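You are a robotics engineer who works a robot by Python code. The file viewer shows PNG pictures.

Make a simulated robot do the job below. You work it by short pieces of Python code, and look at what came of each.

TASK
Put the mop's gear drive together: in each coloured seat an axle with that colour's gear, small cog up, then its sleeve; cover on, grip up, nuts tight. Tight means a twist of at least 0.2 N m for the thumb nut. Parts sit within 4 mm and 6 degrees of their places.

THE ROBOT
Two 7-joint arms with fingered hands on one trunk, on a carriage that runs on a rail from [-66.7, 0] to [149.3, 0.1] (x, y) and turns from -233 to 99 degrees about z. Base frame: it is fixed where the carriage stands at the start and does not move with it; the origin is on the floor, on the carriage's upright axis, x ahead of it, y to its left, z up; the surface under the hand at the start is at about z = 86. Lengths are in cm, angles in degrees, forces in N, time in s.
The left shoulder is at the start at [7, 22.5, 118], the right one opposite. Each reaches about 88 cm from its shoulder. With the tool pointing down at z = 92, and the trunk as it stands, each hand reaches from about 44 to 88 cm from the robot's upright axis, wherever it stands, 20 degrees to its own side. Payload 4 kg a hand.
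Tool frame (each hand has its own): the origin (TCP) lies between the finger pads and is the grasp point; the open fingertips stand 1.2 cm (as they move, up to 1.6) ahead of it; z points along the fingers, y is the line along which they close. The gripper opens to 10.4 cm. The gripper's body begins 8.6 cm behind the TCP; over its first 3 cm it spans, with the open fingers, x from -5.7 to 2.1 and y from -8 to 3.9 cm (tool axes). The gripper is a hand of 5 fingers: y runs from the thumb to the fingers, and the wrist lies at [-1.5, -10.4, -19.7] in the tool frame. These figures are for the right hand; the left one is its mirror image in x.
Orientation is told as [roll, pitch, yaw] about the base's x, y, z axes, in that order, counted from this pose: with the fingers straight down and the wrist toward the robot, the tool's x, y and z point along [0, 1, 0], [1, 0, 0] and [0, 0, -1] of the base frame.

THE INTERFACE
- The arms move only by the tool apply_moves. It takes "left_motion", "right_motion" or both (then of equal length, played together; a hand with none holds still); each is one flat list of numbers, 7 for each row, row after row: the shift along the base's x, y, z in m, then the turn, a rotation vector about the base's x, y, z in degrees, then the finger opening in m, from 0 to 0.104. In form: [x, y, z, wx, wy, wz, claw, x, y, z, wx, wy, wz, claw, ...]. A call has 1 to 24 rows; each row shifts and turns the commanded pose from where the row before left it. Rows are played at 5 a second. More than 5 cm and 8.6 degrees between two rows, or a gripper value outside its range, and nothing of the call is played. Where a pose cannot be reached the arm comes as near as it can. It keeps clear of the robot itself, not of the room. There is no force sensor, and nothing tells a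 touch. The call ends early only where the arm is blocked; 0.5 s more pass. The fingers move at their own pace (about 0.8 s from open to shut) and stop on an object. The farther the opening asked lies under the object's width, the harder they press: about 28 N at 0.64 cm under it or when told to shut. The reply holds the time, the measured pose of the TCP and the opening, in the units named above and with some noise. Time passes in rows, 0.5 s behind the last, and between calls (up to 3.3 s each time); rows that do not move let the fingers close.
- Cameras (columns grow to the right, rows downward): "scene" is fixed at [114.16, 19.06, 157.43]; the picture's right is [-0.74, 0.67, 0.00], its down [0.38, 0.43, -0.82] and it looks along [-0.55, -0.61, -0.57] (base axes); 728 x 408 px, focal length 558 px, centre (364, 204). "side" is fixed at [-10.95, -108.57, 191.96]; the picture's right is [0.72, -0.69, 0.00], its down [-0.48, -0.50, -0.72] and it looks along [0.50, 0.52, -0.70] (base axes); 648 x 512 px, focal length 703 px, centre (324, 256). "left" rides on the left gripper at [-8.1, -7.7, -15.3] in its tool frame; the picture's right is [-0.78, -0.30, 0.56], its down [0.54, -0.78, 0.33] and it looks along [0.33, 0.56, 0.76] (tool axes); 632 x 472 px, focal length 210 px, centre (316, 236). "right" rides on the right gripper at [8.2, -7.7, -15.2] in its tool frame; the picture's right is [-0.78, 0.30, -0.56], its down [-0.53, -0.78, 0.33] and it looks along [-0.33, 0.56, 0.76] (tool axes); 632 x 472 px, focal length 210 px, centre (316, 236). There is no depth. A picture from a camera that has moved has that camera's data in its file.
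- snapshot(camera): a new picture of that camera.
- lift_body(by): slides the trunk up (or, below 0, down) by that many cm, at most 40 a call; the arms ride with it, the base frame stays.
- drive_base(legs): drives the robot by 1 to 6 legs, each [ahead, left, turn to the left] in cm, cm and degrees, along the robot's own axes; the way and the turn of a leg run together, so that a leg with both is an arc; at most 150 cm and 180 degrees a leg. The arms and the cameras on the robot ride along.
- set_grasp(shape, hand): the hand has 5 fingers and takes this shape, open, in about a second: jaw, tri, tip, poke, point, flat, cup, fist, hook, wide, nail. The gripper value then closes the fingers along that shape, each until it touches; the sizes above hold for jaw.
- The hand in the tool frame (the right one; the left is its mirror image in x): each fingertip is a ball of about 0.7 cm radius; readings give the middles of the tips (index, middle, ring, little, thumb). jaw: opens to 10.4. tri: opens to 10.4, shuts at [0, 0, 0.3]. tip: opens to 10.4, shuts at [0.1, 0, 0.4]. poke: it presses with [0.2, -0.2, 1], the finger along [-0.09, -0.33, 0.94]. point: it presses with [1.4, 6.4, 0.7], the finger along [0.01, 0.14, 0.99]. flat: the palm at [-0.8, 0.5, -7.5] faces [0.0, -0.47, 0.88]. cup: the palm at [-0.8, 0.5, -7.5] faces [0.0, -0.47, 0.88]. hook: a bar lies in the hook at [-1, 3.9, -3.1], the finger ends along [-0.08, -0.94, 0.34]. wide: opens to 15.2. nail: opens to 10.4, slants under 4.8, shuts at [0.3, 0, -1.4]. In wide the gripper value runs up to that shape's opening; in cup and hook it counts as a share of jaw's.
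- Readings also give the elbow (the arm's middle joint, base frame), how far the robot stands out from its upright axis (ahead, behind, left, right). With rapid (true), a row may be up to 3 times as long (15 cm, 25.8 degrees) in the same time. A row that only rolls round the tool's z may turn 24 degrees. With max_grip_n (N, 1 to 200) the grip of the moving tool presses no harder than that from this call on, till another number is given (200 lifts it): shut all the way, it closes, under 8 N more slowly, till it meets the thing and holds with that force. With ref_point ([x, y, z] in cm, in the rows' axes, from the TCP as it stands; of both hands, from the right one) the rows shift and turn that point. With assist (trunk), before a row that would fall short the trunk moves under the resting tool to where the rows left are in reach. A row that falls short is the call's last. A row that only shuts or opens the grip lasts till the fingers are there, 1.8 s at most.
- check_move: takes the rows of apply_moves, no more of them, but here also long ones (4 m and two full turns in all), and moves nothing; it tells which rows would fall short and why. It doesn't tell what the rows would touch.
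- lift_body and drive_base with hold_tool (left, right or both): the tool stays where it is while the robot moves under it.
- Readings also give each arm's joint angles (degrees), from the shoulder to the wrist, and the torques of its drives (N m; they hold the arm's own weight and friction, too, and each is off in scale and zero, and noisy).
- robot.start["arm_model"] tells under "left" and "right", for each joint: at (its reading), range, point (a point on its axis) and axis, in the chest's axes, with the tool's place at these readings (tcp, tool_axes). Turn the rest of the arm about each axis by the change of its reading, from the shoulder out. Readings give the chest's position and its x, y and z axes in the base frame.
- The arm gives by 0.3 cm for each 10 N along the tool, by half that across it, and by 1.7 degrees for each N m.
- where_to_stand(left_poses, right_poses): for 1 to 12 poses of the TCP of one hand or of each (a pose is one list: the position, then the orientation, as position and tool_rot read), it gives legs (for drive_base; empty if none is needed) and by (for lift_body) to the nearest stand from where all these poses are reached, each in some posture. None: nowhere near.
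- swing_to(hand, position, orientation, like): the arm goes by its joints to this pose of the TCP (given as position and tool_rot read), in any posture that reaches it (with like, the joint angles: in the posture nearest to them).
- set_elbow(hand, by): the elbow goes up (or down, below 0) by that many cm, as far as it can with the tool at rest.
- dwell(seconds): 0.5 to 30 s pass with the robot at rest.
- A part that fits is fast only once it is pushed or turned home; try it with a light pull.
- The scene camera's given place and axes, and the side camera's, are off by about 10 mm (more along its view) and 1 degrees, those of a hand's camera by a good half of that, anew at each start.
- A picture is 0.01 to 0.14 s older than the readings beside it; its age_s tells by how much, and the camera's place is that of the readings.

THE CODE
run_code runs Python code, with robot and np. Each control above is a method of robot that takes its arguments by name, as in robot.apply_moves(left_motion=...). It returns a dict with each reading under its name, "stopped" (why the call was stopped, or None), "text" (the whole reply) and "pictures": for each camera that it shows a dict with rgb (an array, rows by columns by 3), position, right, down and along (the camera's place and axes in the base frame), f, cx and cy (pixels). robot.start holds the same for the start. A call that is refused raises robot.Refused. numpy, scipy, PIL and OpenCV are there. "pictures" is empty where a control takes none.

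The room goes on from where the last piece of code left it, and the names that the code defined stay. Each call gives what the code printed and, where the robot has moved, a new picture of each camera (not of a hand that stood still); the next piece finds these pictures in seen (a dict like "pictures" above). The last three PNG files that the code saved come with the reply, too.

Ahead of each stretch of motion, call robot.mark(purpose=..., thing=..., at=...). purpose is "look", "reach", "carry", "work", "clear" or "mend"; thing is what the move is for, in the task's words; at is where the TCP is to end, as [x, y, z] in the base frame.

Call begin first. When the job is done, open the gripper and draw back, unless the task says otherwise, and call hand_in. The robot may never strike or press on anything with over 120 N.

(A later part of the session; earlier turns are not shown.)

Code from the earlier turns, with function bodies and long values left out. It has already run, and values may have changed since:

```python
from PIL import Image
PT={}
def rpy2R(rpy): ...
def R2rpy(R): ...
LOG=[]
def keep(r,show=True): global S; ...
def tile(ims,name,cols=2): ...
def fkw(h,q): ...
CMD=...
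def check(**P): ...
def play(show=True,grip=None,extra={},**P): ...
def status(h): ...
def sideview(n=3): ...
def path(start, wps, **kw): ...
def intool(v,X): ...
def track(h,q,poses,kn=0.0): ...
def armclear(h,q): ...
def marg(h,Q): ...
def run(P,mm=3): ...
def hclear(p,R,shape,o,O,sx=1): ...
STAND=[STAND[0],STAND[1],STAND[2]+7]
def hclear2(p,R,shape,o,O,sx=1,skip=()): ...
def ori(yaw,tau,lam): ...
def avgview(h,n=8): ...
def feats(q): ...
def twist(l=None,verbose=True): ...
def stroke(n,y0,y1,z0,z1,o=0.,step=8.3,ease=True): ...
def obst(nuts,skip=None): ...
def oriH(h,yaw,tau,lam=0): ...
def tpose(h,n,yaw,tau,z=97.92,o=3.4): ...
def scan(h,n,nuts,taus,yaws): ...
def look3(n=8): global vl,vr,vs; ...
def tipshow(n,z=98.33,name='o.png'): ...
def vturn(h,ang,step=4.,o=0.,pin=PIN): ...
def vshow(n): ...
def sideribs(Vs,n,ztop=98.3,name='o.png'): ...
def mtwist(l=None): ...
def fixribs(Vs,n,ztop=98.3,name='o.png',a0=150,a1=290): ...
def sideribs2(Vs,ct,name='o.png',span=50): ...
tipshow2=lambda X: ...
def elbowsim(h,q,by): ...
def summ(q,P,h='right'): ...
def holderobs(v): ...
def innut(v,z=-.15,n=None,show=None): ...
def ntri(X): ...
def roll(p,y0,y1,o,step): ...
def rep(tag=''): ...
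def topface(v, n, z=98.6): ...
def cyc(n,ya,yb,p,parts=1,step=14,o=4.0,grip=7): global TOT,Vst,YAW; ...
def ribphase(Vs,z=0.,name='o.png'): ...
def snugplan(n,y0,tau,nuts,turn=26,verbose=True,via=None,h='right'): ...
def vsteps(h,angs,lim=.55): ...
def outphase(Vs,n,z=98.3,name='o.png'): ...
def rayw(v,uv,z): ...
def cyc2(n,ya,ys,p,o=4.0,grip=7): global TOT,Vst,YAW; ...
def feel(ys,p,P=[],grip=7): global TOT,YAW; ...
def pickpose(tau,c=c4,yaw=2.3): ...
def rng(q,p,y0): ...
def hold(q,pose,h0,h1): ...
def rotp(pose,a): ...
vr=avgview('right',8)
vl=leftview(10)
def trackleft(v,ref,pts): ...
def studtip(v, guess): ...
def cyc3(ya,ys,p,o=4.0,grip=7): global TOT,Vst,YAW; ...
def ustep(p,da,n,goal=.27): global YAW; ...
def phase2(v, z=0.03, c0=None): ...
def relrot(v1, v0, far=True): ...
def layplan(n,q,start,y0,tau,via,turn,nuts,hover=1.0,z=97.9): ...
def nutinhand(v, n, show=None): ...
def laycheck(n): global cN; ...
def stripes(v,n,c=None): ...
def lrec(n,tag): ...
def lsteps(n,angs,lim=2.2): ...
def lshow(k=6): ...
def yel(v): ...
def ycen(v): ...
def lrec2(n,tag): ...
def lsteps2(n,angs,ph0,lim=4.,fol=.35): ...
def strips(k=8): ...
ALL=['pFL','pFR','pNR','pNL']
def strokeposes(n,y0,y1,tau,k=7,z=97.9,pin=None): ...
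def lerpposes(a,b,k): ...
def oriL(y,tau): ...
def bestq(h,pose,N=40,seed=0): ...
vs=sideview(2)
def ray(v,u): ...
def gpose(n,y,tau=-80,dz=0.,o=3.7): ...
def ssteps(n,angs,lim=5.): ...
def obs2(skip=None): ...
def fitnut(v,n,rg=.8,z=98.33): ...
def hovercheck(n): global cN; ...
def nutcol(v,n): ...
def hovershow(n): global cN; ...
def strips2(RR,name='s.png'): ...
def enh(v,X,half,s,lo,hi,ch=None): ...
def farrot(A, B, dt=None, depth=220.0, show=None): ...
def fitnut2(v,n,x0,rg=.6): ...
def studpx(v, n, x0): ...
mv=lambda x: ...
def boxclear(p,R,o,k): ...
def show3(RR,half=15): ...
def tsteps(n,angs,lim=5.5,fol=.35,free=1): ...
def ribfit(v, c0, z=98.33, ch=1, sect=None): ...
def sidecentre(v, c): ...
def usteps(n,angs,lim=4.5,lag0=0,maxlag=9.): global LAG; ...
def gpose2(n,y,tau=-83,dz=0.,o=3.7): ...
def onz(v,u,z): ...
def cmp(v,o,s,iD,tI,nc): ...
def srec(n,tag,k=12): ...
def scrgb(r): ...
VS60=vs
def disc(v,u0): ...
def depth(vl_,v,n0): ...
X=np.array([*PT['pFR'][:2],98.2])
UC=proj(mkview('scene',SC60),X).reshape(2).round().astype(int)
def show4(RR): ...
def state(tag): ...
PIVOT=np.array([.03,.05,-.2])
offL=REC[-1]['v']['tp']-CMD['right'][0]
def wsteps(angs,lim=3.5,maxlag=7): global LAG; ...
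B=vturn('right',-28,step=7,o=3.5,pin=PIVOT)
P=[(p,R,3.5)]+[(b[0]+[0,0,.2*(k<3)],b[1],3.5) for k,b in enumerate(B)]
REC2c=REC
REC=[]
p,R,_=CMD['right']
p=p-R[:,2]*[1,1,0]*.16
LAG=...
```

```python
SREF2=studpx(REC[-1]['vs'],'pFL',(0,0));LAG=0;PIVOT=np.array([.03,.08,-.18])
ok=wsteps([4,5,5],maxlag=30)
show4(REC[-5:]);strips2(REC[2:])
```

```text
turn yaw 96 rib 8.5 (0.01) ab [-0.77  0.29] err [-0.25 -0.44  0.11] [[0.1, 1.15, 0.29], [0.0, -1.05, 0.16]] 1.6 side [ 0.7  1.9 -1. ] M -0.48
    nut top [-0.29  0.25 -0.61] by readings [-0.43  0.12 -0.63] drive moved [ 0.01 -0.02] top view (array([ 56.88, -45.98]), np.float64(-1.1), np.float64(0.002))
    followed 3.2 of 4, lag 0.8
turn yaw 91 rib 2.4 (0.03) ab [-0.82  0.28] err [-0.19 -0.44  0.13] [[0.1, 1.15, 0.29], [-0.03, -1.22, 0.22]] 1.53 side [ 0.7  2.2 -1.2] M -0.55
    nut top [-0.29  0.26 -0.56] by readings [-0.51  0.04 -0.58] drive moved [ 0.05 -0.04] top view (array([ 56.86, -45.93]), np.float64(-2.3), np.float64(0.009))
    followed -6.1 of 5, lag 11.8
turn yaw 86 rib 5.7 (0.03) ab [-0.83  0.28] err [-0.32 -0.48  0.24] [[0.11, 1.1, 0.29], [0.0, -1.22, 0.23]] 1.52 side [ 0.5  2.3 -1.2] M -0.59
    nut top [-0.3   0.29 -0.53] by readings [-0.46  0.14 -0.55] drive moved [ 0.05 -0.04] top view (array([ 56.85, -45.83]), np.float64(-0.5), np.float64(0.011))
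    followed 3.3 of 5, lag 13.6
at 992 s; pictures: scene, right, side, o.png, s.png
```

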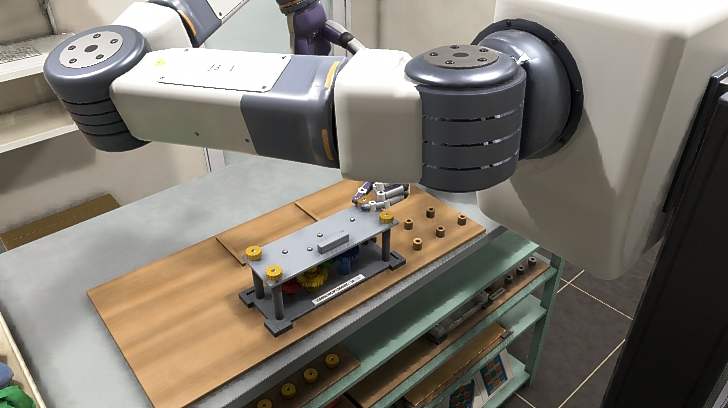

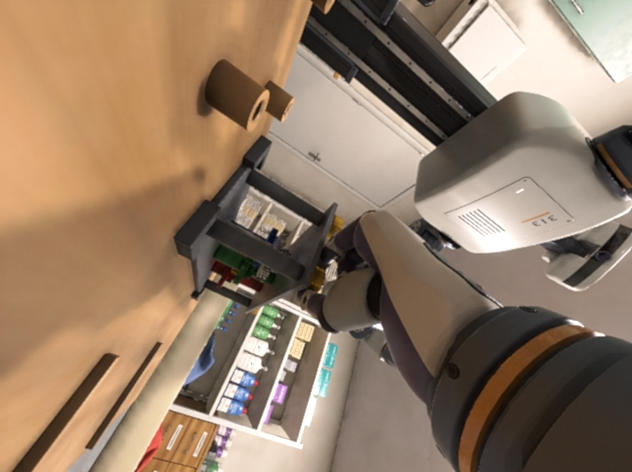

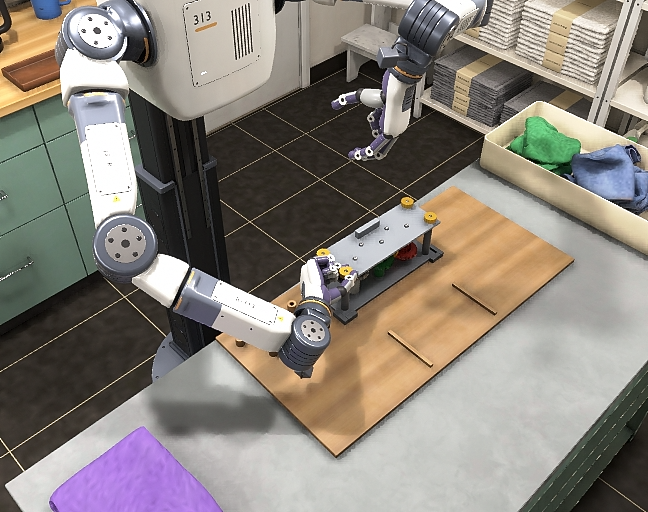

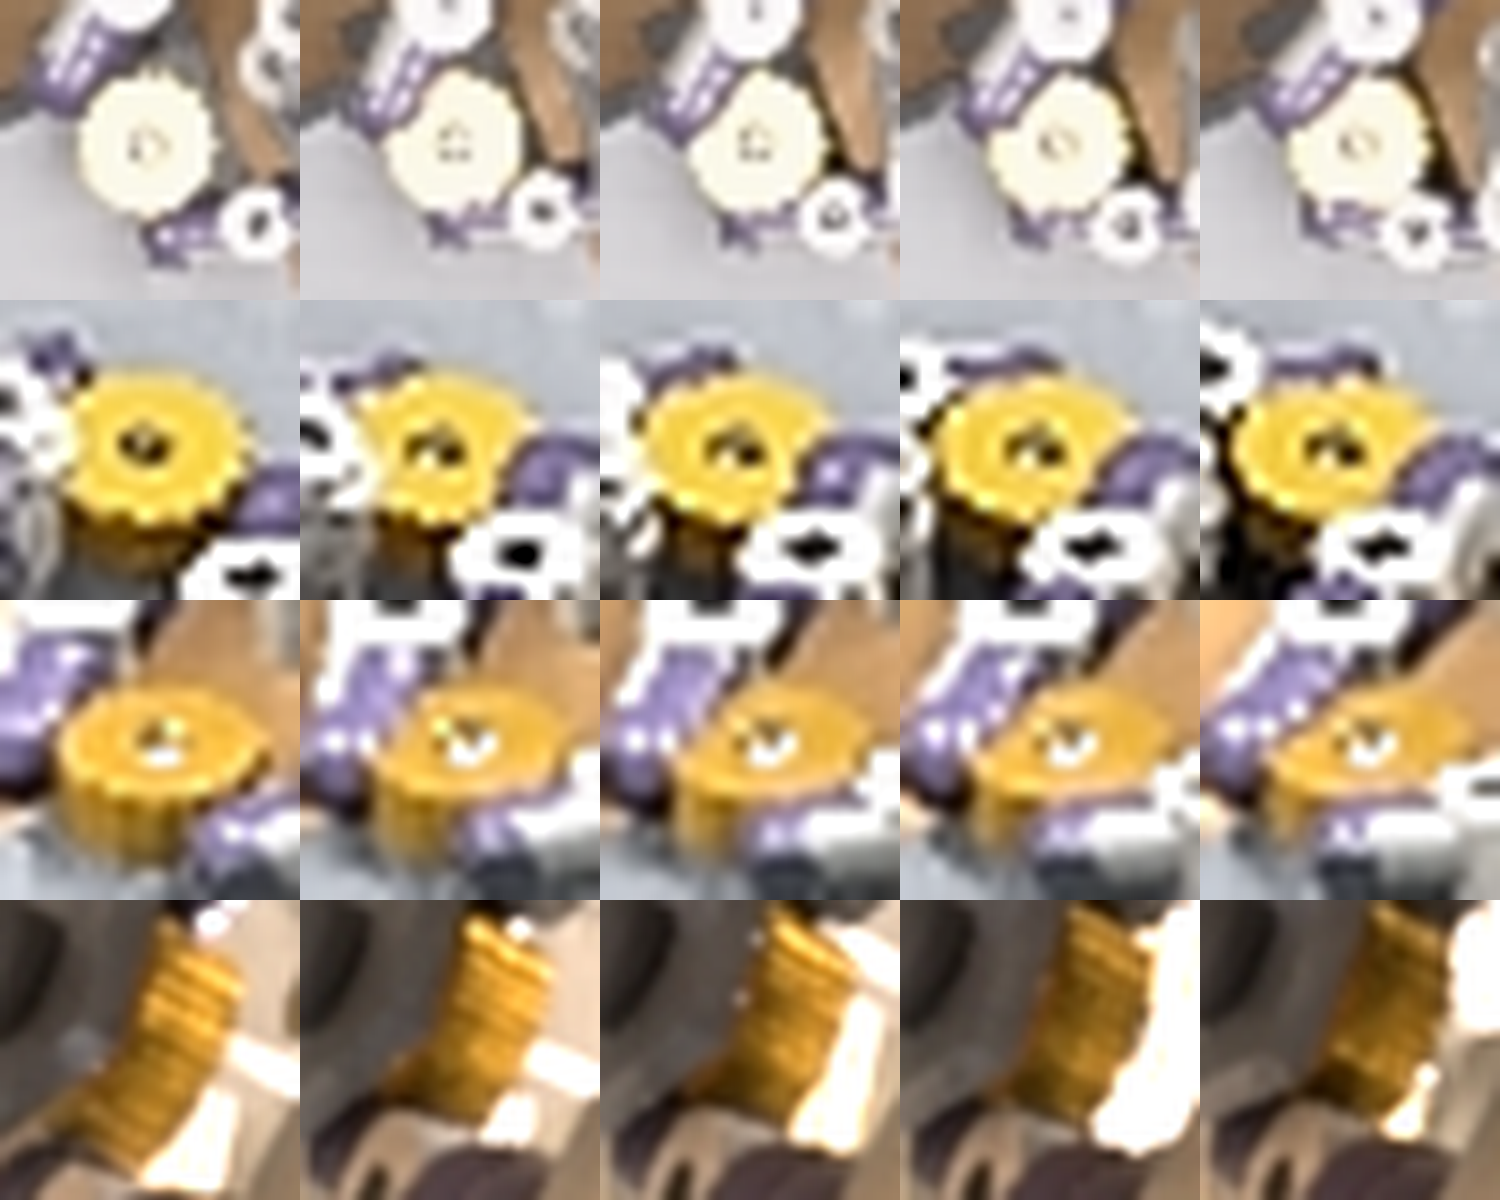

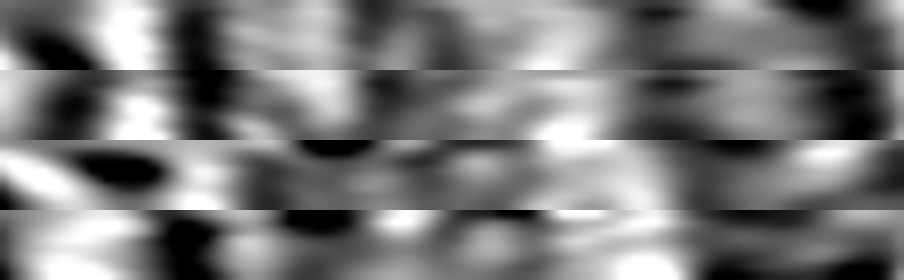

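```python
rows=[]
for i,l in enumerate(LOG):
    if 'right_position' not in l or 'right_joint torques' not in l: continue
    p=np.array(l['right_position']);R=rpy2R(l['right_tool_rot'])
    if R[2,2]<-.95 and 97<p[2]<99.6 and l['time_s']>450:
        n=min(ALL,key=lambda k:np.linalg.norm(PT[k][:2]-[2.3,.5]-p[:2]))
        if np.linalg.norm(PT[n][:2]-[2.3,.5]-p[:2])<1.6:
            m,f=twist(l,False);T=np.array(l['right_fingertips']);o=l['cmd']['right'][2] if 'cmd' in l else -1
            rows.append('%d %.0f %s %s o%.1f yaw %4.0f z %.2f tw %5.2f F %.1f sep %.2f x %.2f %.2f'%(i,l['time_s'],n,l['right_shape'],o,l['right_tool_rot'][2],p[2],m,np.linalg.norm(f),T[0,1]-T[4,1],T[0,0],T[4,0]))
print(len(rows));print('\n'.join(r for r in rows if ' o0.0' in r or 'tri' in r))
```

```text
103
209 455 pFL tri o0.0 yaw  130 z 98.49 tw  0.00 F 0.6 sep 3.17 x 0.90 0.01
210 458 pFL tri o0.0 yaw   50 z 98.64 tw -0.03 F 0.6 sep 3.25 x 0.91 -0.11
211 461 pFL tri o0.0 yaw  -31 z 98.56 tw  0.08 F 1.2 sep 3.23 x 0.91 -0.03
212 463 pFL tri o0.0 yaw -110 z 98.52 tw  0.02 F 0.9 sep 3.13 x 0.94 -0.15
213 470 pFL tri o0.0 yaw  130 z 98.42 tw  0.04 F 0.9 sep 3.27 x 0.94 0.05
214 472 pFL tri o0.0 yaw   50 z 98.51 tw  0.01 F 2.3 sep 3.24 x 0.94 0.03
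215 475 pFL tri o0.0 yaw  -31 z 98.43 tw  0.16 F 1.7 sep 3.36 x 0.91 0.02
216 478 pFL tri o0.0 yaw -110 z 98.55 tw  0.28 F 3.9 sep 3.06 x 1.05 -0.25
217 482 pFL tri o0.0 yaw  -61 z 98.51 tw  0.06 F 0.6 sep 3.03 x 0.96 -0.16
218 483 pFL tri o0.0 yaw  -75 z 98.57 tw  0.13 F 3.1 sep 2.91 x 1.00 -0.48
219 484 pFL tri o0.0 yaw  -86 z 98.51 tw  0.22 F 0.7 sep 3.24 x 0.70 -0.48
220 486 pFL tri o0.0 yaw  -98 z 99.51 tw -0.07 F 8.4 sep 1.36 x 0.66 0.52
221 489 pFL tri o4.2 yaw  -50 z 98.61 tw  0.03 F 0.5 sep 5.65 x 0.96 -0.03
222 491 pFL tri o0.0 yaw  -50 z 98.37 tw -0.08 F 1.7 sep 3.23 x 0.92 0.02
223 493 pFL tri o0.0 yaw  -62 z 98.35 tw  0.02 F 2.1 sep 2.91 x 1.01 -0.17
224 494 pFL tri o0.0 yaw  -72 z 98.44 tw  0.14 F 2.8 sep 2.84 x 0.89 -0.37
225 495 pFL tri o0.0 yaw  -84 z 98.51 tw  0.16 F 7.7 sep 1.94 x 0.78 0.92
226 497 pFL tri o4.0 yaw  -84 z 98.62 tw -0.02 F 0.3 sep 5.57 x 0.89 0.11
227 501 pFL tri o1.6 yaw  -51 z 98.36 tw -0.02 F 0.7 sep 3.04 x 0.87 -0.02
228 502 pFL tri o1.6 yaw  -62 z 98.35 tw -0.05 F 1.6 sep 3.03 x 0.90 -0.34
229 503 pFL tri o1.6 yaw  -73 z 98.32 tw  0.09 F 1.8 sep 2.91 x 0.91 -0.44
230 504 pFL tri o1.6 yaw  -84 z 98.42 tw  0.08 F 9.1 sep 0.99 x 0.80 1.06
245 534 pFR tip o0.0 yaw  100 z 99.37 tw -0.04 F 0.0 sep 3.45 x 0.01 0.01
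246 535 pFR tip o0.0 yaw  100 z 98.47 tw  0.00 F 1.4 sep 3.45 x 0.01 0.01
247 539 pFR tip o0.0 yaw -126 z 98.57 tw  0.05 F 3.0 sep 3.36 x -0.06 0.14
248 545 pFR tip o0.0 yaw  105 z 98.58 tw  0.04 F 0.5 sep 3.48 x 0.05 -0.04
249 549 pFR tip o0.0 yaw -136 z 98.55 tw -0.05 F 1.3 sep 3.33 x 0.05 0.13
250 555 pFR tip o0.0 yaw  105 z 98.41 tw  0.01 F 2.0 sep 3.54 x 0.17 0.09
251 560 pFR tip o0.0 yaw -135 z 98.44 tw  0.08 F 1.3 sep 3.52 x 0.11 0.12
252 566 pFR tip o0.0 yaw  104 z 98.44 tw  0.00 F 0.9 sep 3.64 x 0.04 0.01
253 570 pFR tip o0.0 yaw -135 z 98.42 tw  0.02 F 1.2 sep 3.47 x 0.08 0.06
254 576 pFR tip o0.0 yaw  105 z 98.29 tw  0.02 F 0.6 sep 3.34 x -0.01 -0.02
255 580 pFR tip o0.0 yaw -135 z 98.38 tw -0.01 F 1.6 sep 3.42 x 0.05 -0.02
256 588 pFR tip o0.0 yaw   25 z 98.32 tw  0.13 F 0.9 sep 3.72 x 0.09 0.12
257 590 pFR tip o0.0 yaw  -55 z 98.28 tw -0.00 F 1.1 sep 3.62 x -0.03 -0.03
258 592 pFR tip o0.0 yaw -135 z 98.30 tw -0.01 F 2.0 sep 3.61 x -0.03 0.03
259 599 pFR tip o0.0 yaw   45 z 98.48 tw -0.01 F 1.1 sep 3.54 x 0.11 -0.04
260 601 pFR tip o0.0 yaw  -15 z 98.50 tw  0.04 F 0.5 sep 3.66 x 0.09 -0.17
261 602 pFR tip o0.0 yaw  -75 z 98.54 tw  0.18 F 9.7 sep 3.09 x 0.11 0.18
279 632 pNR tip o0.0 yaw   88 z 99.41 tw -0.01 F 0.2 sep 3.63 x -0.03 0.01
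280 633 pNR tip o0.0 yaw   88 z 98.49 tw -0.04 F 1.1 sep 3.63 x -0.03 0.01
281 637 pNR tip o0.0 yaw -130 z 98.67 tw  0.03 F 1.8 sep 3.59 x 0.14 0.06
282 643 pNR tip o0.0 yaw  104 z 98.65 tw  0.01 F 1.0 sep 3.60 x -0.01 0.05
283 647 pNR tip o0.0 yaw -130 z 98.48 tw -0.03 F 1.5 sep 3.42 x -0.01 0.00
284 653 pNR tip o0.0 yaw  105 z 98.55 tw  0.01 F 1.2 sep 3.61 x 0.16 0.00
285 657 pNR tip o0.0 yaw -130 z 98.52 tw -0.01 F 1.5 sep 3.54 x 0.10 0.04
286 662 pNR tip o0.0 yaw  105 z 98.35 tw  0.02 F 0.4 sep 3.64 x 0.09 0.01
287 667 pNR tip o0.0 yaw -130 z 98.40 tw  0.04 F 0.1 sep 3.55 x -0.04 0.18
288 672 pNR tip o0.0 yaw  105 z 98.38 tw -0.01 F 1.0 sep 3.53 x 0.02 0.05
289 676 pNR tip o0.0 yaw -130 z 98.43 tw  0.06 F 1.4 sep 3.60 x 0.04 0.14
290 682 pNR tip o0.0 yaw  104 z 98.48 tw  0.02 F 0.5 sep 3.56 x 0.04 0.05
291 685 pNR tip o0.0 yaw  -13 z 98.44 tw  0.02 F 1.0 sep 3.53 x 0.03 0.05
292 688 pNR tip o0.0 yaw -130 z 98.37 tw  0.05 F 1.2 sep 3.53 x 0.04 0.11
293 694 pNR tip o0.0 yaw   55 z 98.49 tw -0.05 F 1.3 sep 3.55 x 0.00 0.02
294 696 pNR tip o0.0 yaw   30 z 98.45 tw -0.00 F 1.6 sep 3.52 x 0.03 0.02
295 697 pNR tip o0.0 yaw    4 z 98.38 tw  0.02 F 0.6 sep 3.48 x 0.00 0.02
296 698 pNR tip o0.0 yaw  -21 z 98.42 tw  0.04 F 0.4 sep 3.48 x 0.13 0.02
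297 699 pNR tip o0.0 yaw  -45 z 98.38 tw  0.13 F 0.4 sep 3.48 x 0.13 0.02
298 700 pNR tip o0.0 yaw  -60 z 98.38 tw  0.15 F 1.7 sep 3.51 x 0.13 -0.09
323 748 pNL tip o0.0 yaw  120 z 98.64 tw -0.02 F 0.7 sep 3.51 x 0.11 0.01
324 751 pNL tip o0.0 yaw   10 z 98.63 tw -0.02 F 0.6 sep 3.50 x 0.00 0.07
325 753 pNL tip o0.0 yaw -105 z 98.41 tw  0.07 F 0.9 sep 3.45 x 0.00 -0.01
326 759 pNL tip o0.0 yaw  125 z 98.50 tw -0.03 F 0.6 sep 3.59 x 0.03 -0.06
327 763 pNL tip o0.0 yaw -105 z 98.47 tw  0.05 F 1.5 sep 3.62 x 0.03 0.06
328 769 pNL tip o0.0 yaw  125 z 98.48 tw  0.00 F 1.9 sep 3.72 x 0.04 -0.06
329 773 pNL tip o0.0 yaw -105 z 98.53 tw -0.06 F 1.3 sep 3.55 x 0.08 -0.06
332 780 pNL tip o0.0 yaw  125 z 98.55 tw  0.03 F 0.8 sep 3.70 x -0.03 -0.04
333 784 pNL tip o0.0 yaw -103 z 98.59 tw  0.03 F 0.2 sep 3.44 x 0.03 -0.04
334 790 pNL tip o0.0 yaw  124 z 98.33 tw -0.06 F 1.0 sep 3.63 x 0.12 0.03
335 794 pNL tip o0.0 yaw -103 z 98.34 tw -0.02 F 0.6 sep 3.49 x -0.01 0.01
336 800 pNL tip o0.0 yaw  125 z 98.31 tw -0.02 F 0.3 sep 3.56 x -0.01 -0.01
337 803 pNL tip o0.0 yaw   10 z 98.32 tw -0.04 F 1.0 sep 3.51 x -0.01 -0.04
338 805 pNL tip o0.0 yaw -103 z 98.34 tw  0.04 F 1.0 sep 3.63 x -0.01 0.06
341 812 pNL tip o0.0 yaw  125 z 98.34 tw -0.01 F 1.7 sep 3.61 x 0.02 0.03
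342 814 pNL tip o0.0 yaw   45 z 98.48 tw  0.02 F 1.4 sep 3.53 x -0.01 0.02
343 815 pNL tip o0.0 yaw   20 z 98.47 tw -0.08 F 1.3 sep 3.53 x -0.01 0.02
344 816 pNL tip o0.0 yaw   -0 z 98.47 tw  0.05 F 1.9 sep 3.60 x -0.01 0.05
345 817 pNL tip o0.0 yaw  -20 z 98.45 tw -0.04 F 1.4 sep 3.60 x -0.01 0.05
346 819 pNL tip o0.0 yaw  -40 z 98.40 tw -0.04 F 0.9 sep 3.53 x 0.13 0.04
347 820 pNL tip o0.0 yaw  -60 z 98.44 tw  0.01 F 0.9 sep 3.53 x 0.13 0.04
348 821 pNL tip o0.0 yaw  -80 z 98.42 tw  0.09 F 1.8 sep 3.50 x 0.13 -0.04
349 822 pNL tip o0.0 yaw -100 z 98.47 tw  0.16 F 2.1 sep 3.52 x 0.13 -0.14
359 839 pNL tip o0.0 yaw  -25 z 98.37 tw  0.02 F 0.6 sep 3.32 x 0.10 -0.08
360 840 pNL tip o0.0 yaw  -30 z 98.36 tw  0.10 F 1.0 sep 3.38 x 0.20 -0.06
361 840 pNL tip o0.0 yaw  -35 z 98.37 tw  0.06 F 0.9 sep 3.40 x 0.20 -0.13
362 841 pNL tip o0.0 yaw  -40 z 98.41 tw  0.12 F 4.0 sep 3.29 x 0.02 0.21
363 842 pNL tip o0.0 yaw  -45 z 98.36 tw  0.16 F 4.6 sep 3.17 x -0.03 0.12
365 845 pNL tip o0.0 yaw  -45 z 98.29 tw  0.02 F 0.4 sep 3.43 x 0.17 0.18
366 846 pNL tip o0.0 yaw  -65 z 98.37 tw  0.03 F 1.5 sep 3.45 x 0.09 -0.41
367 846 pNL tip o0.0 yaw  -85 z 98.40 tw  0.05 F 3.0 sep 3.40 x 0.14 -0.30
at 992 s; pictures: none, as the robot has not moved
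```

```python
robot.mark(purpose='clear',thing='thumb nut',at=[52.,-46.,110.])
p,R,_=CMD['right'];play(right=[(p,R,3.6)],show=False);f=state('open');REC2d=REC
offL=REC[-1]['v']['tp']-CMD['right'][0];print(offL.round(2))
PU=path(CMD['right'],[(p+[0,0,3.],R,None),(p+[-7,0,13],ori(80,-82,0),None)],vmax=3.,wmax=8.3,acc=1.,rnd=1.5)
s,Qp=summ(S['right_joint angles'],PU);print(s,min(hclear2(p_+offL,R_,'tip',o,obs2(),1)[:2] for p_,R_,o in PU[2:]),check(right=PU)[:22])
for tgt,yw in(((31,-46.5,112),-60),((30,-46.5,113),-65)):
    mid=(np.array(tgt,float),ori(yw,-82,0),3.6);q1=track('right',[4.7,37,-43.8,132,-48.9,-83.1,-10],[mid]*4)[-1]
    Q=np.linspace(Qp[-1],q1,25);print(tgt,q1.round(),min(hclear2(*fkw('right',x_)[:2],'tip',3.7,obs2(),1)[:2] for x_ in Q),min(fkw('right',x_)[0][2] for x_ in Q).round(1))
play(right=PU);look3(16);print('nut 2 top view',ribfit(vl,PT['pFR'][:2]),'before the second stroke',ribfit(REC2d[0]['vl'],PT['pFR'][:2])[:3])
VS70=vs;VL70=vl
for n in ALL: print(n,(studpx(vs,n,(0,0))-studpx(VS60,n,(0,0))).round(2))
```

```text
open yaw 86 rib 19.9 (0.02) ab [-0.39  0.15] err [-0.61 -0.48  0.26] [[0.0, 2.52, 0.24], [0.03, -2.65, 0.36]] 3.88 side [ 0.2  0.  -0. ] M -0.00
    nut top [-0.35  0.05 -0.11] by readings [-0.46  0.05 -0.17] drive moved [ 0.08 -0.05] top view (array([ 56.94, -46.06]), np.float64(-8.1), np.float64(0.012))
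[-0.58 -0.55  0.13]
marg 30 min|j6| 78 end [ 53.  47. -73.  87. -28.  78.  -6.] arm 3.5 maxstep 5 (3.37, 'pFRn') every row is in reach

(31, -46.5, 112) [  5.  37. -45. 133. -51. -84. -12.] (8.78, 'pFRs') 108.9
(30, -46.5, 113) [  6.  35. -44. 132. -52. -88. -14.] (9.32, 'pFRs') 109.5
t 995.2 right pos [ 50.05 -46.12 110.87] err [-0.67 -0.61  0.15] rot [-81.9, 0.4, 79.8] rerr [-0.38  0.17 -0.2 ] open 3.88 
  tips [[0.0, 2.52, 0.24], [-0.89, -0.36, -4.78], [-2.44, -0.64, -5.64], [-3.67, -0.75, -6.25], [0.03, -2.65, 0.36]] 
  q [52.4, 47.5, -71.4, 85.9, -28.7, 78.9, -6.2] tau [15.38, 4.63, 6.26, 1.95, 1.16, 0.23, 0.07]
tool [ 50.06 -46.17 110.93] [-82.16   0.42  79.58]
nut 2 top view (array([ 56.94, -46.07]), np.float64(-6.9), np.float64(0.013), ['-3.9(0.029)', '-9.2(0.015)', '9.5(0.012)', '-6.5(0.019)']) before the second stroke (array([ 56.95, -46.06]), np.float64(-1.4), np.float64(0.011))
pFL [-0.07 -0.13]
pFR [-0.13 -0.01]
pNR [-0.02 -0.12]
pNL [-0.08 -0.11]
at 995 s; pictures: scene, right, side
```

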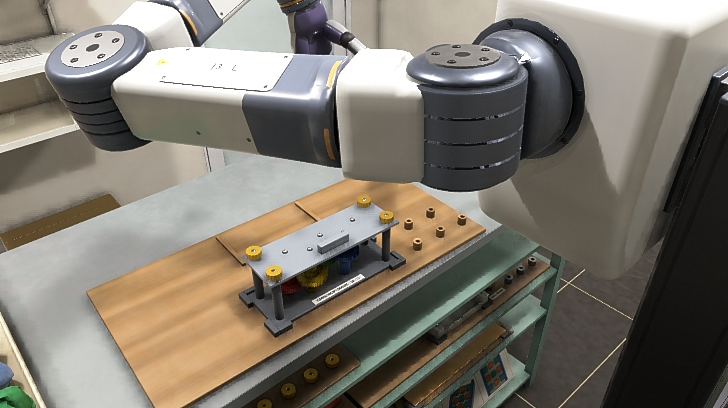

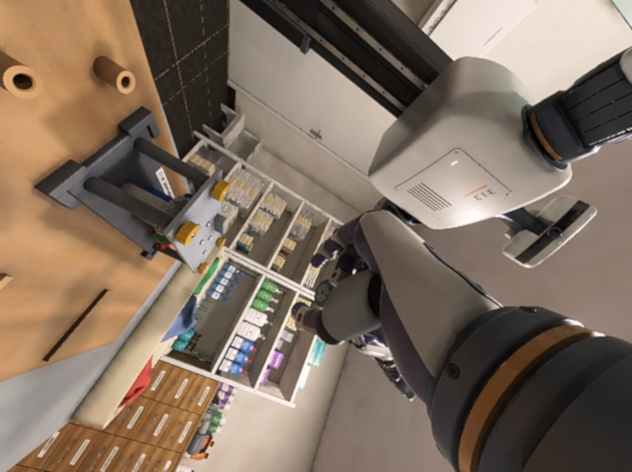

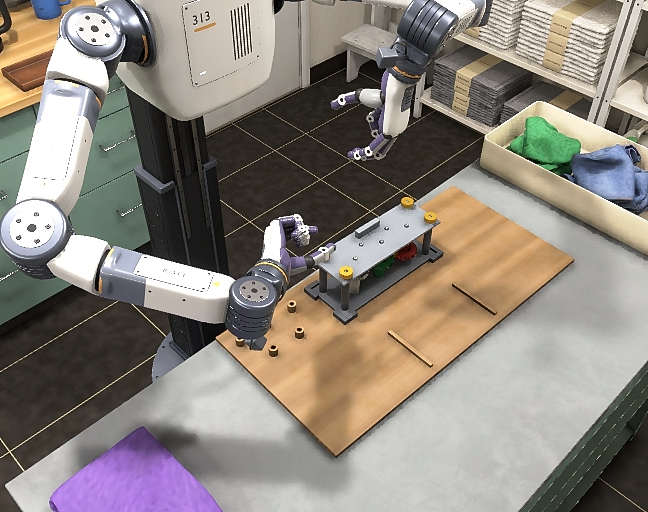

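```python
for n,d in(('pFL',(-.07,-.12)),('pFR',(-.11,-.01)),('pNR',(-.07,-.02)),('pNL',(-.08,-.11))): PT[n]=PT[n]+[*d,0]
print({n:PT[n].round(2) for n in ALL});ST1=list(STAND)
mid=(np.array([29.6,-46.9,112.5]),ori(-72,-83,0),3.7);q1=track('right',[4.7,37,-43.8,132,-48.9,-83.1,-10],[mid]*4)[-1]
Q=np.linspace(S['right_joint angles'],q1,25);cl=min(hclear2(*fkw('right',x_)[:2],'tip',3.7,obs2(),1)[:2] for x_ in Q);print(q1.round(),cl)
STAND[0]=ST1[0]+51;offL=np.zeros(3);TOP=np.array([-.47,0,-.08]);m2=(mid[0]+[51,0,0],mid[1],3.7)
T=lerpposes(m2,gpose2('pFL',-80),6)+[gpose2('pFL',y) for y in np.arange(-80,-126,-5)];Qs=track('right',q1,T,kn=.05)
print([(round(R2rpy(t[1])[2]),round(q[5])) for t,q in zip(T,Qs)][5:],marg('right',Qs[:12]).round(),[fkw('right',q)[2][3].round().tolist() for q in Qs[[0,5,-1]]],min(armclear('right',q)[0] for q in Qs))
print([(y,hclear(gpose2('pFL',y)[0],ori(y,-83,0),'tip',3.7,obs2('pFL'),1)[:2],boxclear(gpose2('pFL',y)[0],ori(y,-83,0),3.7,'board')) for y in(-80,-90,-110,-125)])
STAND[:]=ST1
if cl[0]>4:
    robot.mark(purpose='reach',thing='thumb nut',at=[80.6,-47.0,97.8])
    r=keep(robot.swing_to(hand='right',position=mid[0].tolist(),orientation=R2rpy(mid[1]).tolist(),like=q1.tolist()),False);print(r['stopped'])
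    CMD['right']=[mid[0].copy(),mid[1],3.7];status('right')
    if not r['stopped'] and S['right_position'][2]>111:
        x0=S['chest position'][0];r=keep(robot.drive_base(legs=[[0,51,0]]),False);print(r['stopped'],S['robot x, y, heading'],S['chest position'])
        STAND[0]=S['chest position'][0]
        for h in('right','left'): CMD[h][0]=CMD[h][0]+[51,0,0]
        status('right')
```

```text
{'pFL': array([ 80.58, -47.01,  98.5 ]), 'pFR': array([ 56.92, -46.  ,  98.5 ]), 'pNR': array([ 57.22, -39.61,  98.5 ]), 'pNL': array([ 80.79, -40.6 ,  98.5 ])}
[  8.  30. -44. 128. -56. -93. -15.] (9.31, 'pFRn')
[(-80, -86), (-85, -89), (-90, -92), (-95, -95), (-100, -97), (-105, -100), (-110, -102), (-115, -105), (-120, -108), (-125, -110)] 13.0 [[72.0, -12.0, 107.0], [76.0, -10.0, 105.0], [90.0, -20.0, 106.0]] 8.183039134379197
[(-80, (0.45, 'pNLn'), 1.82), (-90, (0.86, 'pNLn'), 1.82), (-110, (1.52, 'pFL'), 1.82), (-125, (1.52, 'pFL'), 1.82)]
None
t 1000.0 right pos [ 29.71 -46.74 112.41] err [ 0.11  0.16 -0.09] rot [-83.1, 0.1, -71.9] rerr [0.06 0.13 0.1 ] open 3.88 
  tips [[0.0, 2.52, 0.24], [-0.89, -0.36, -4.78], [-2.44, -0.64, -5.64], [-3.67, -0.75, -6.25], [0.03, -2.65, 0.36]] 
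  q [37.0, 43.5, -76.4, 127.5, -39.5, -113.5, 3.9] tau [11.18, 5.34, 4.42, 3.81, -0.6, -0.02, 0.16]
None [108.67, 0.02, -90.0] [108.46, -0.01, 136.9]
t 1003.2 right pos [ 79.89 -46.74 112.41] err [-0.71  0.16 -0.09] rot [-83.1, 0.1, -72.0] rerr [0.06 0.13 0.  ] open 3.88 
  tips [[0.0, 2.52, 0.24], [-0.89, -0.36, -4.78], [-2.44, -0.64, -5.64], [-3.67, -0.75, -6.25], [0.03, -2.65, 0.36]] 
  q [37.0, 43.5, -76.4, 127.5, -39.5, -113.4, 3.9] tau [11.25, 5.11, 3.98, 3.66, -0.61, 0.07, 0.17]
at 1003 s; pictures: scene, right, left, side
```

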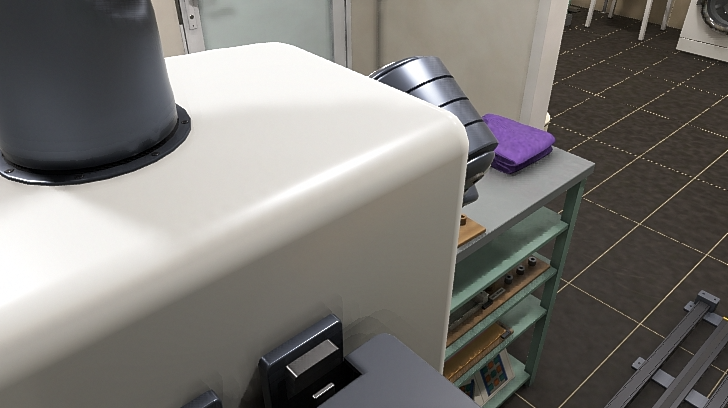

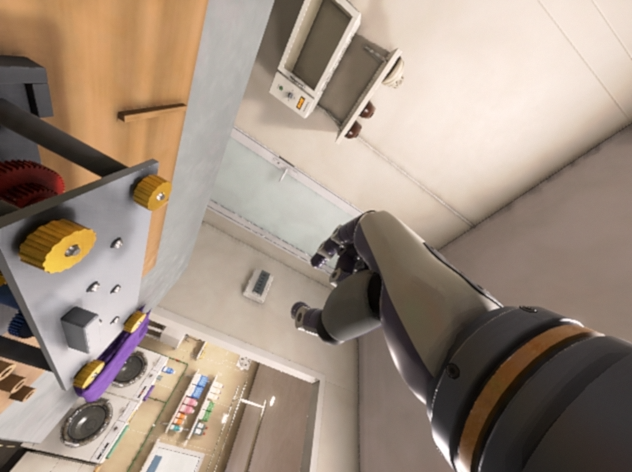

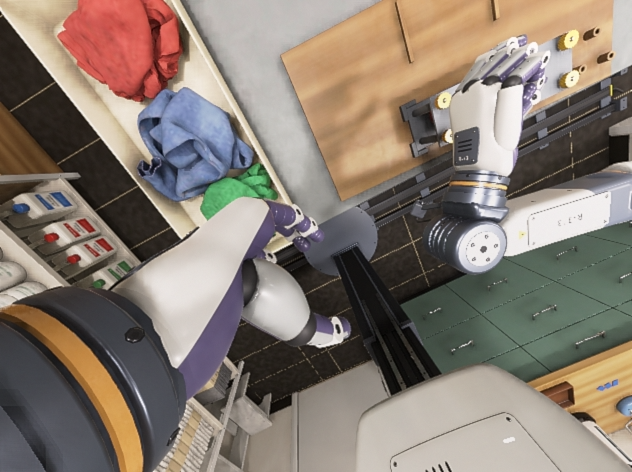

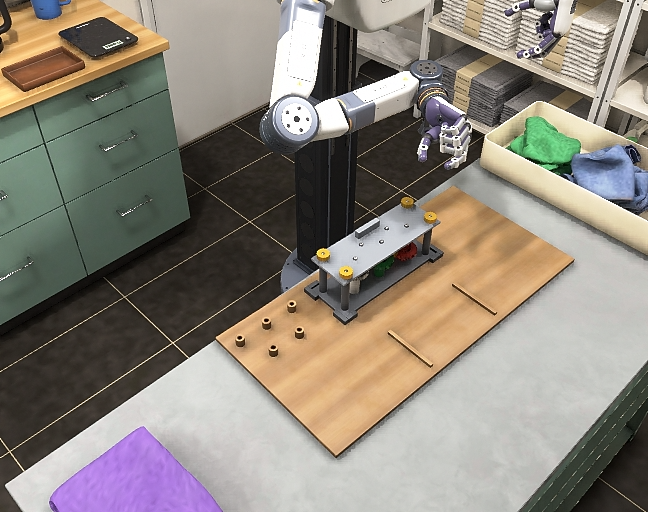

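```python
look3(10);offL=vr['tp']-CMD['right'][0];print('offset',offL.round(2),'elbow',S['right_elbow'])
g=gpose2('pFL',-81)
P=path(CMD['right'],[(g[0]+[0,0,4.],g[1],None),(g[0]+[0,0,1.8],g[1],None)],vmax=2.5,wmax=8.3,acc=.7,rnd=1.)
T=[gpose2('pFL',y) for y in np.arange(-81,-122,-5)]
Q=track('right',S['right_joint angles'],P+T);print(Q[len(P)].round(),Q[-1].round(),marg('right',Q).round(1));t=check(right=P+T);print(t[:300])
if marg('right',Q)<3:
    r=keep(robot.set_elbow(hand='right',by=-10),False);print(r['stopped'],S['right_joint angles'],S['right_elbow'])
    look3(10);offL=vr['tp']-CMD['right'][0];print('offset',offL.round(2));g=gpose2('pFL',-81)
    P=path(CMD['right'],[(g[0]+[0,0,4.],g[1],None),(g[0]+[0,0,1.8],g[1],None)],vmax=2.5,wmax=8.3,acc=.7,rnd=1.);T=[gpose2('pFL',y) for y in np.arange(-81,-122,-5)]
    print(summ(S['right_joint angles'],P+T)[0],check(right=P+T)[:22])
print(min(hclear2(p+offL,R,'tip',o,obs2(),1)[:2] for p,R,o in P))
VS80=sideview(16);VL0=avgview('left',10)
if run(P): look3(14);hovershow('pFL')
```

```text
tool [ 79.91 -46.77 112.28] [-83.2   -0.04 -72.1 ]
offset [-0.69  0.13 -0.22] elbow [64.32, -23.31, 116.53]
[  29.   31.  -79.   99.  -44. -111.   20.] [  23.    2.  -38.   69.  -66. -115.   12.] 0.0
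every row is in reach
right fingertips at the last pose, as now bent (base frame): [[79.1, -49.0, 98.0], [84.8, -49.0, 99.5], [85.5, -49.1, 101.2], [86.0, -49.3, 102.4], [81.7, -44.6, 98.0]]
None [6.1, 27.7, -40.9, 127.5, -57.4, -90.0, -17.0] [71.27, -11.85, 106.49]
tool [ 80.19 -46.66 112.34] [-83.2    0.04 -72.17]
offset [-0.41  0.24 -0.16]
marg 2 min|j6| 89 end [  20.   -1.  -32.   69.  -72. -113.   10.] arm 8.4 maxstep 5 every row is in reach

(1.05, 'pFLn')
9 [  5.  20. -44. 102. -67. -90.   2.] marg 17.7 j2 26 clear 9.1 every row is in reach
t 1007.4 right pos [ 80.3  -47.2   99.89] err [-0.67  0.05  0.07] rot [-83.3, -0.1, -81.0] rerr [-0.15  0.28 -0.  ] open 3.88 
  tips [[0.0, 2.52, 0.24], [-0.89, -0.36, -4.78], [-2.44, -0.64, -5.64], [-3.67, -0.75, -6.25], [0.03, -2.65, 0.36]] 
  q [4.4, 20.6, -43.8, 102.8, -66.9, -89.5, 2.6] tau [7.72, 2.2, 1.36, 6.24, -0.58, 0.09, 0.1]
tool [ 80.4  -47.04  99.88] [-83.66  -0.04 -81.18]
nut by camera [ 1.66 -0.24  0.14] by readings [ 1.56  0.   -0.01]
at 1007 s; pictures: scene, right, side, o.png
```

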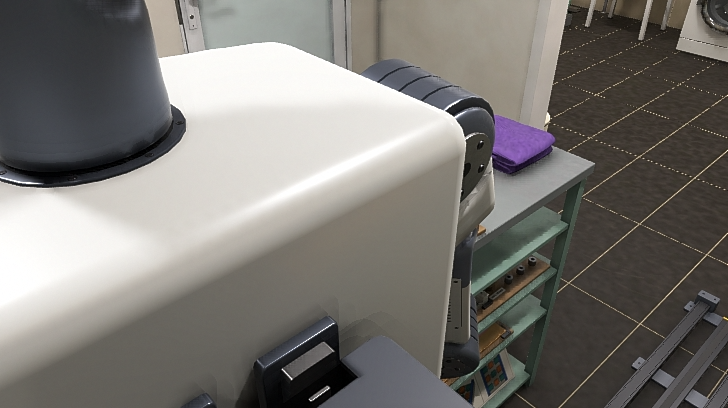

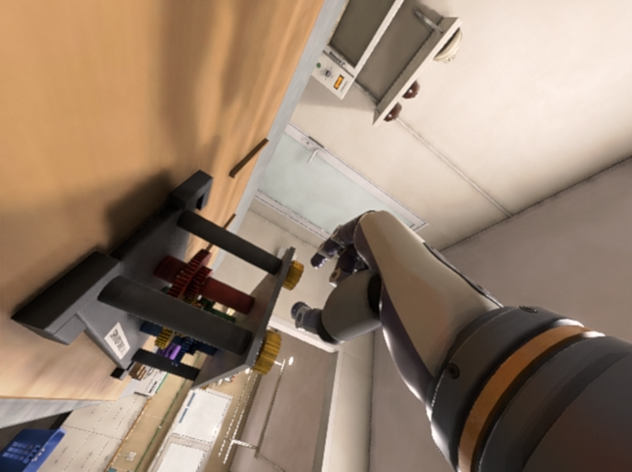

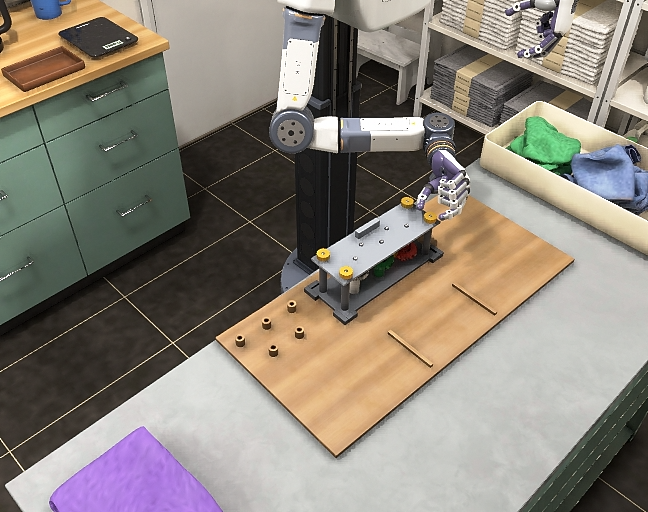

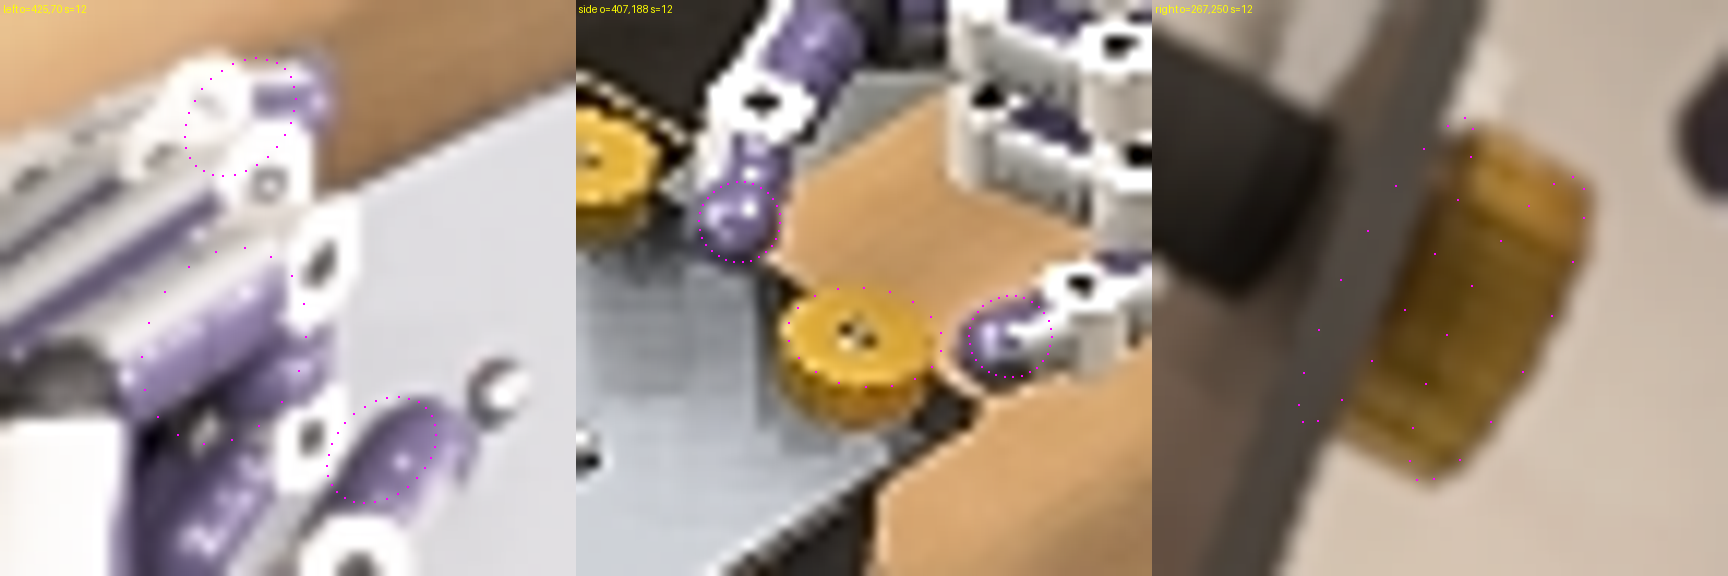

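```python
p,R,_=CMD['right'];g=p+np.array([0,0,-2.05])-R[:,1]*.15
print(hclear(vr['tp']+g-p,vr['tR'],'tip',3.5,obs2('pFL'),1))
P=[(a,b,3.4) for a,b,c in path(CMD['right'],[(g,R,None)],vmax=.7,acc=.4)];play(right=P,show=False)
REC=[];CUR='pFL';X=np.array([*PT['pFL'][:2],98.2]);SREF2=studpx(VS80,'pFR',(0,0))
def state(tag):
    ph,f=lrec2('pFL',tag);r=REC[-1];r['vs']=sideview(16);v=r['v'];r['top']=intool(v,nutcol(v,'pFL'));r['M']=mtwist();r['mv']=studpx(r['vs'],'pFR',(0,0))-SREF2
    print('    nut top',r['top'].round(2),'by readings',intool(v,[*PT['pFL'][:2],98.33]).round(2),'drive moved',r['mv'].round(2));return f
def show4(RR):
    tile([enh(r['vl'],X,15,10,0,255) for r in RR]+[enh(r['vs'],X,10,15,0,255) for r in RR]+[Image.fromarray(np.clip(r['v']['rgb'][266:301,296:331].astype(float)*2,0,255).astype(np.uint8)).resize((300,300),Image.LANCZOS) for r in RR],'o.png',cols=len(RR))
f=state('open');look3(10);hovershow('pFL')
```

```text
(0.37, 'pNLn', [0.0, -3.6, -2.0])
open yaw -81 rib 7.4 (0.01) ab [-0.41  0.38] err [-0.71  0.26 -0.03] [[0.02, 2.44, 0.37], [0.0, -2.48, 0.36]] 3.34 side [ 0.5  0.4 -0.2] M -0.10
    nut top [-0.46 -0.13 -0.26] by readings [-0.57  0.07 -0.41] drive moved [-0. -0.]
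tool [ 80.23 -47.    97.72] [-83.64  -0.04 -81.14]
nut by camera [-0.46 -0.13 -0.26] by readings [-0.57  0.07 -0.41]
at 1009 s; pictures: scene, right, side, o.png
```

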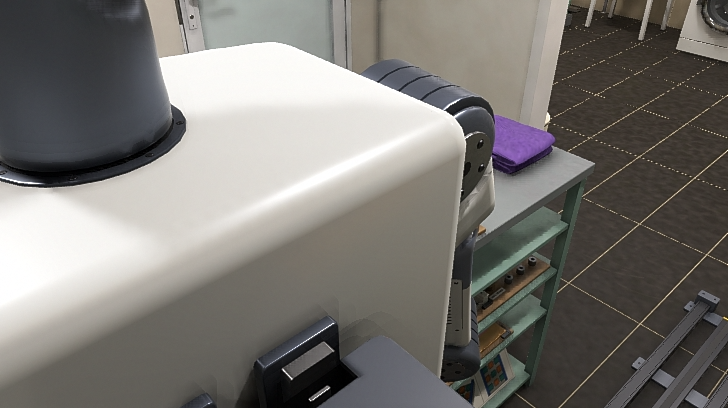

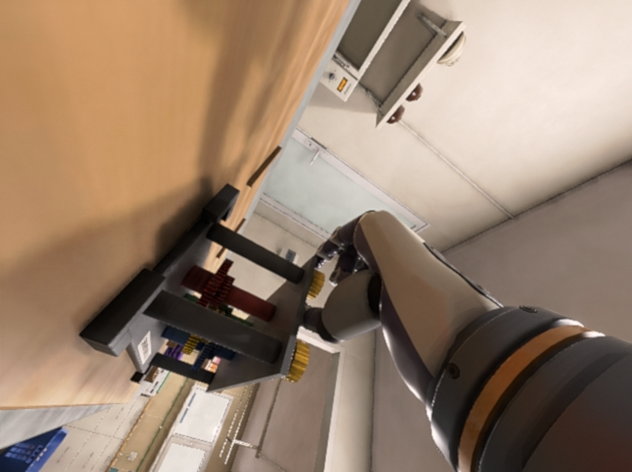

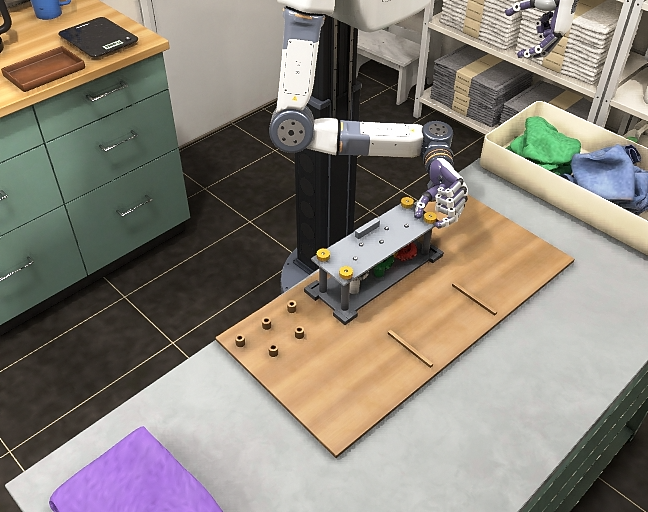

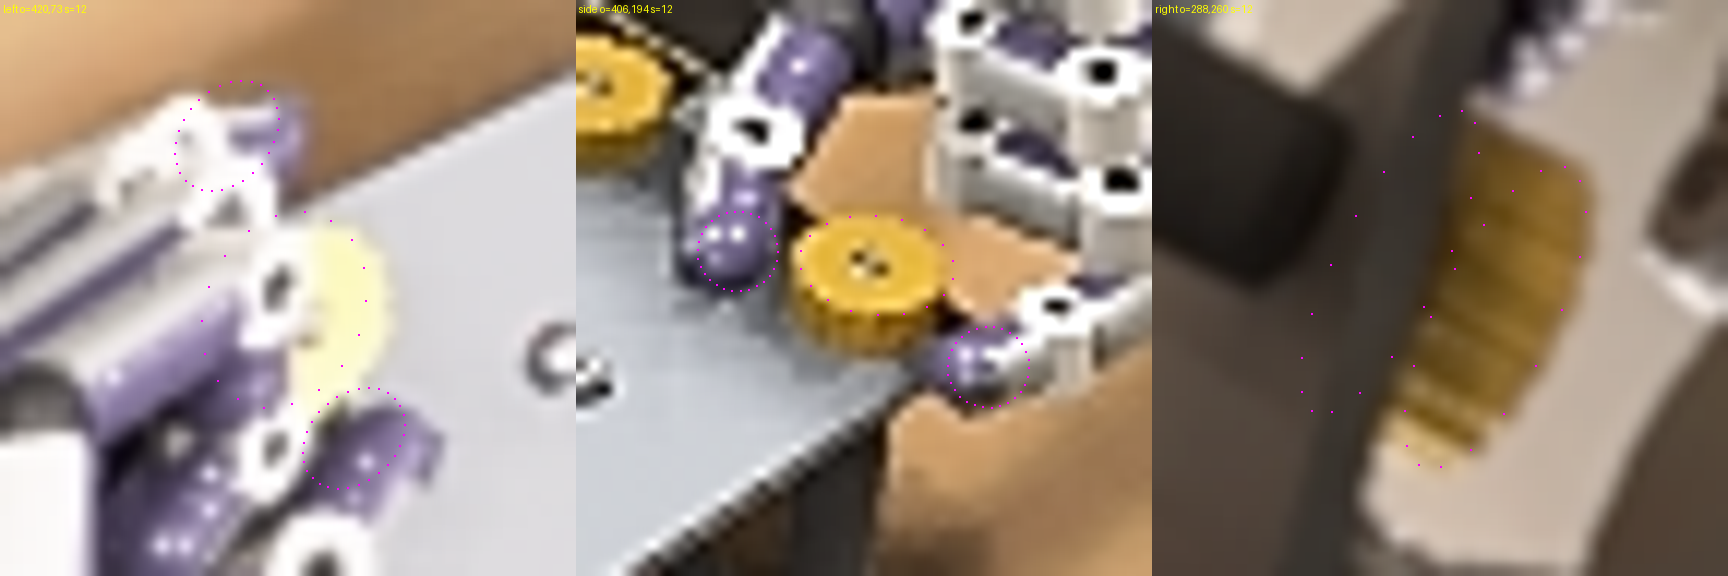

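```python
robot.mark(purpose='work',thing='thumb nut',at=[80.4,-47.0,97.8])
p,R,_=CMD['right'];p=p-R[:,2]*[1,1,0]*.18-R[:,1]*.04+[0,0,.05]
play(right=[(p,R,0.),(p,R,0.)],grip=10,show=False);f=state('10 N')
if REC[-1]['M']<.12 and REC[-1]['top'][2]<.05 and np.linalg.norm(REC[-1]['mv'])<.08:
    play(right=[(p,R,0.),(p,R,0.)],grip=15,show=False);f=state('15 N')
show4(REC);outphase([VS80]+[r['vs'] for r in REC],'pFL',name='p.png')
```

```text
10 N yaw -81 rib 2.1 (0.01) ab [-0.43  0.18] err [-0.62  0.04  0.01] [[-0.05, 1.8, 0.4], [0.01, -1.91, 0.28]] 2.1 side [ 0.4 -0.6  0.3] M 0.14
    nut top [-0.46 -0.1   0.09] by readings [-0.5   0.05 -0.  ] drive moved [-0.01 -0.  ]
[ 80.53 -46.91  98.3 ]
['-0.6(1.4)', '-7.4(1.5)', '-4.3(4.8)', '5.0(1.1)']
['1.0(2.7)', '3.4(1.1)', '-6.4(5.4)', '2.2(0.8)']
['1.3(3.2)', '3.5(1.1)', '-6.1(5.3)', '4.8(2.7)']
at 1010 s; pictures: scene, right, side, o.png, p.png
```

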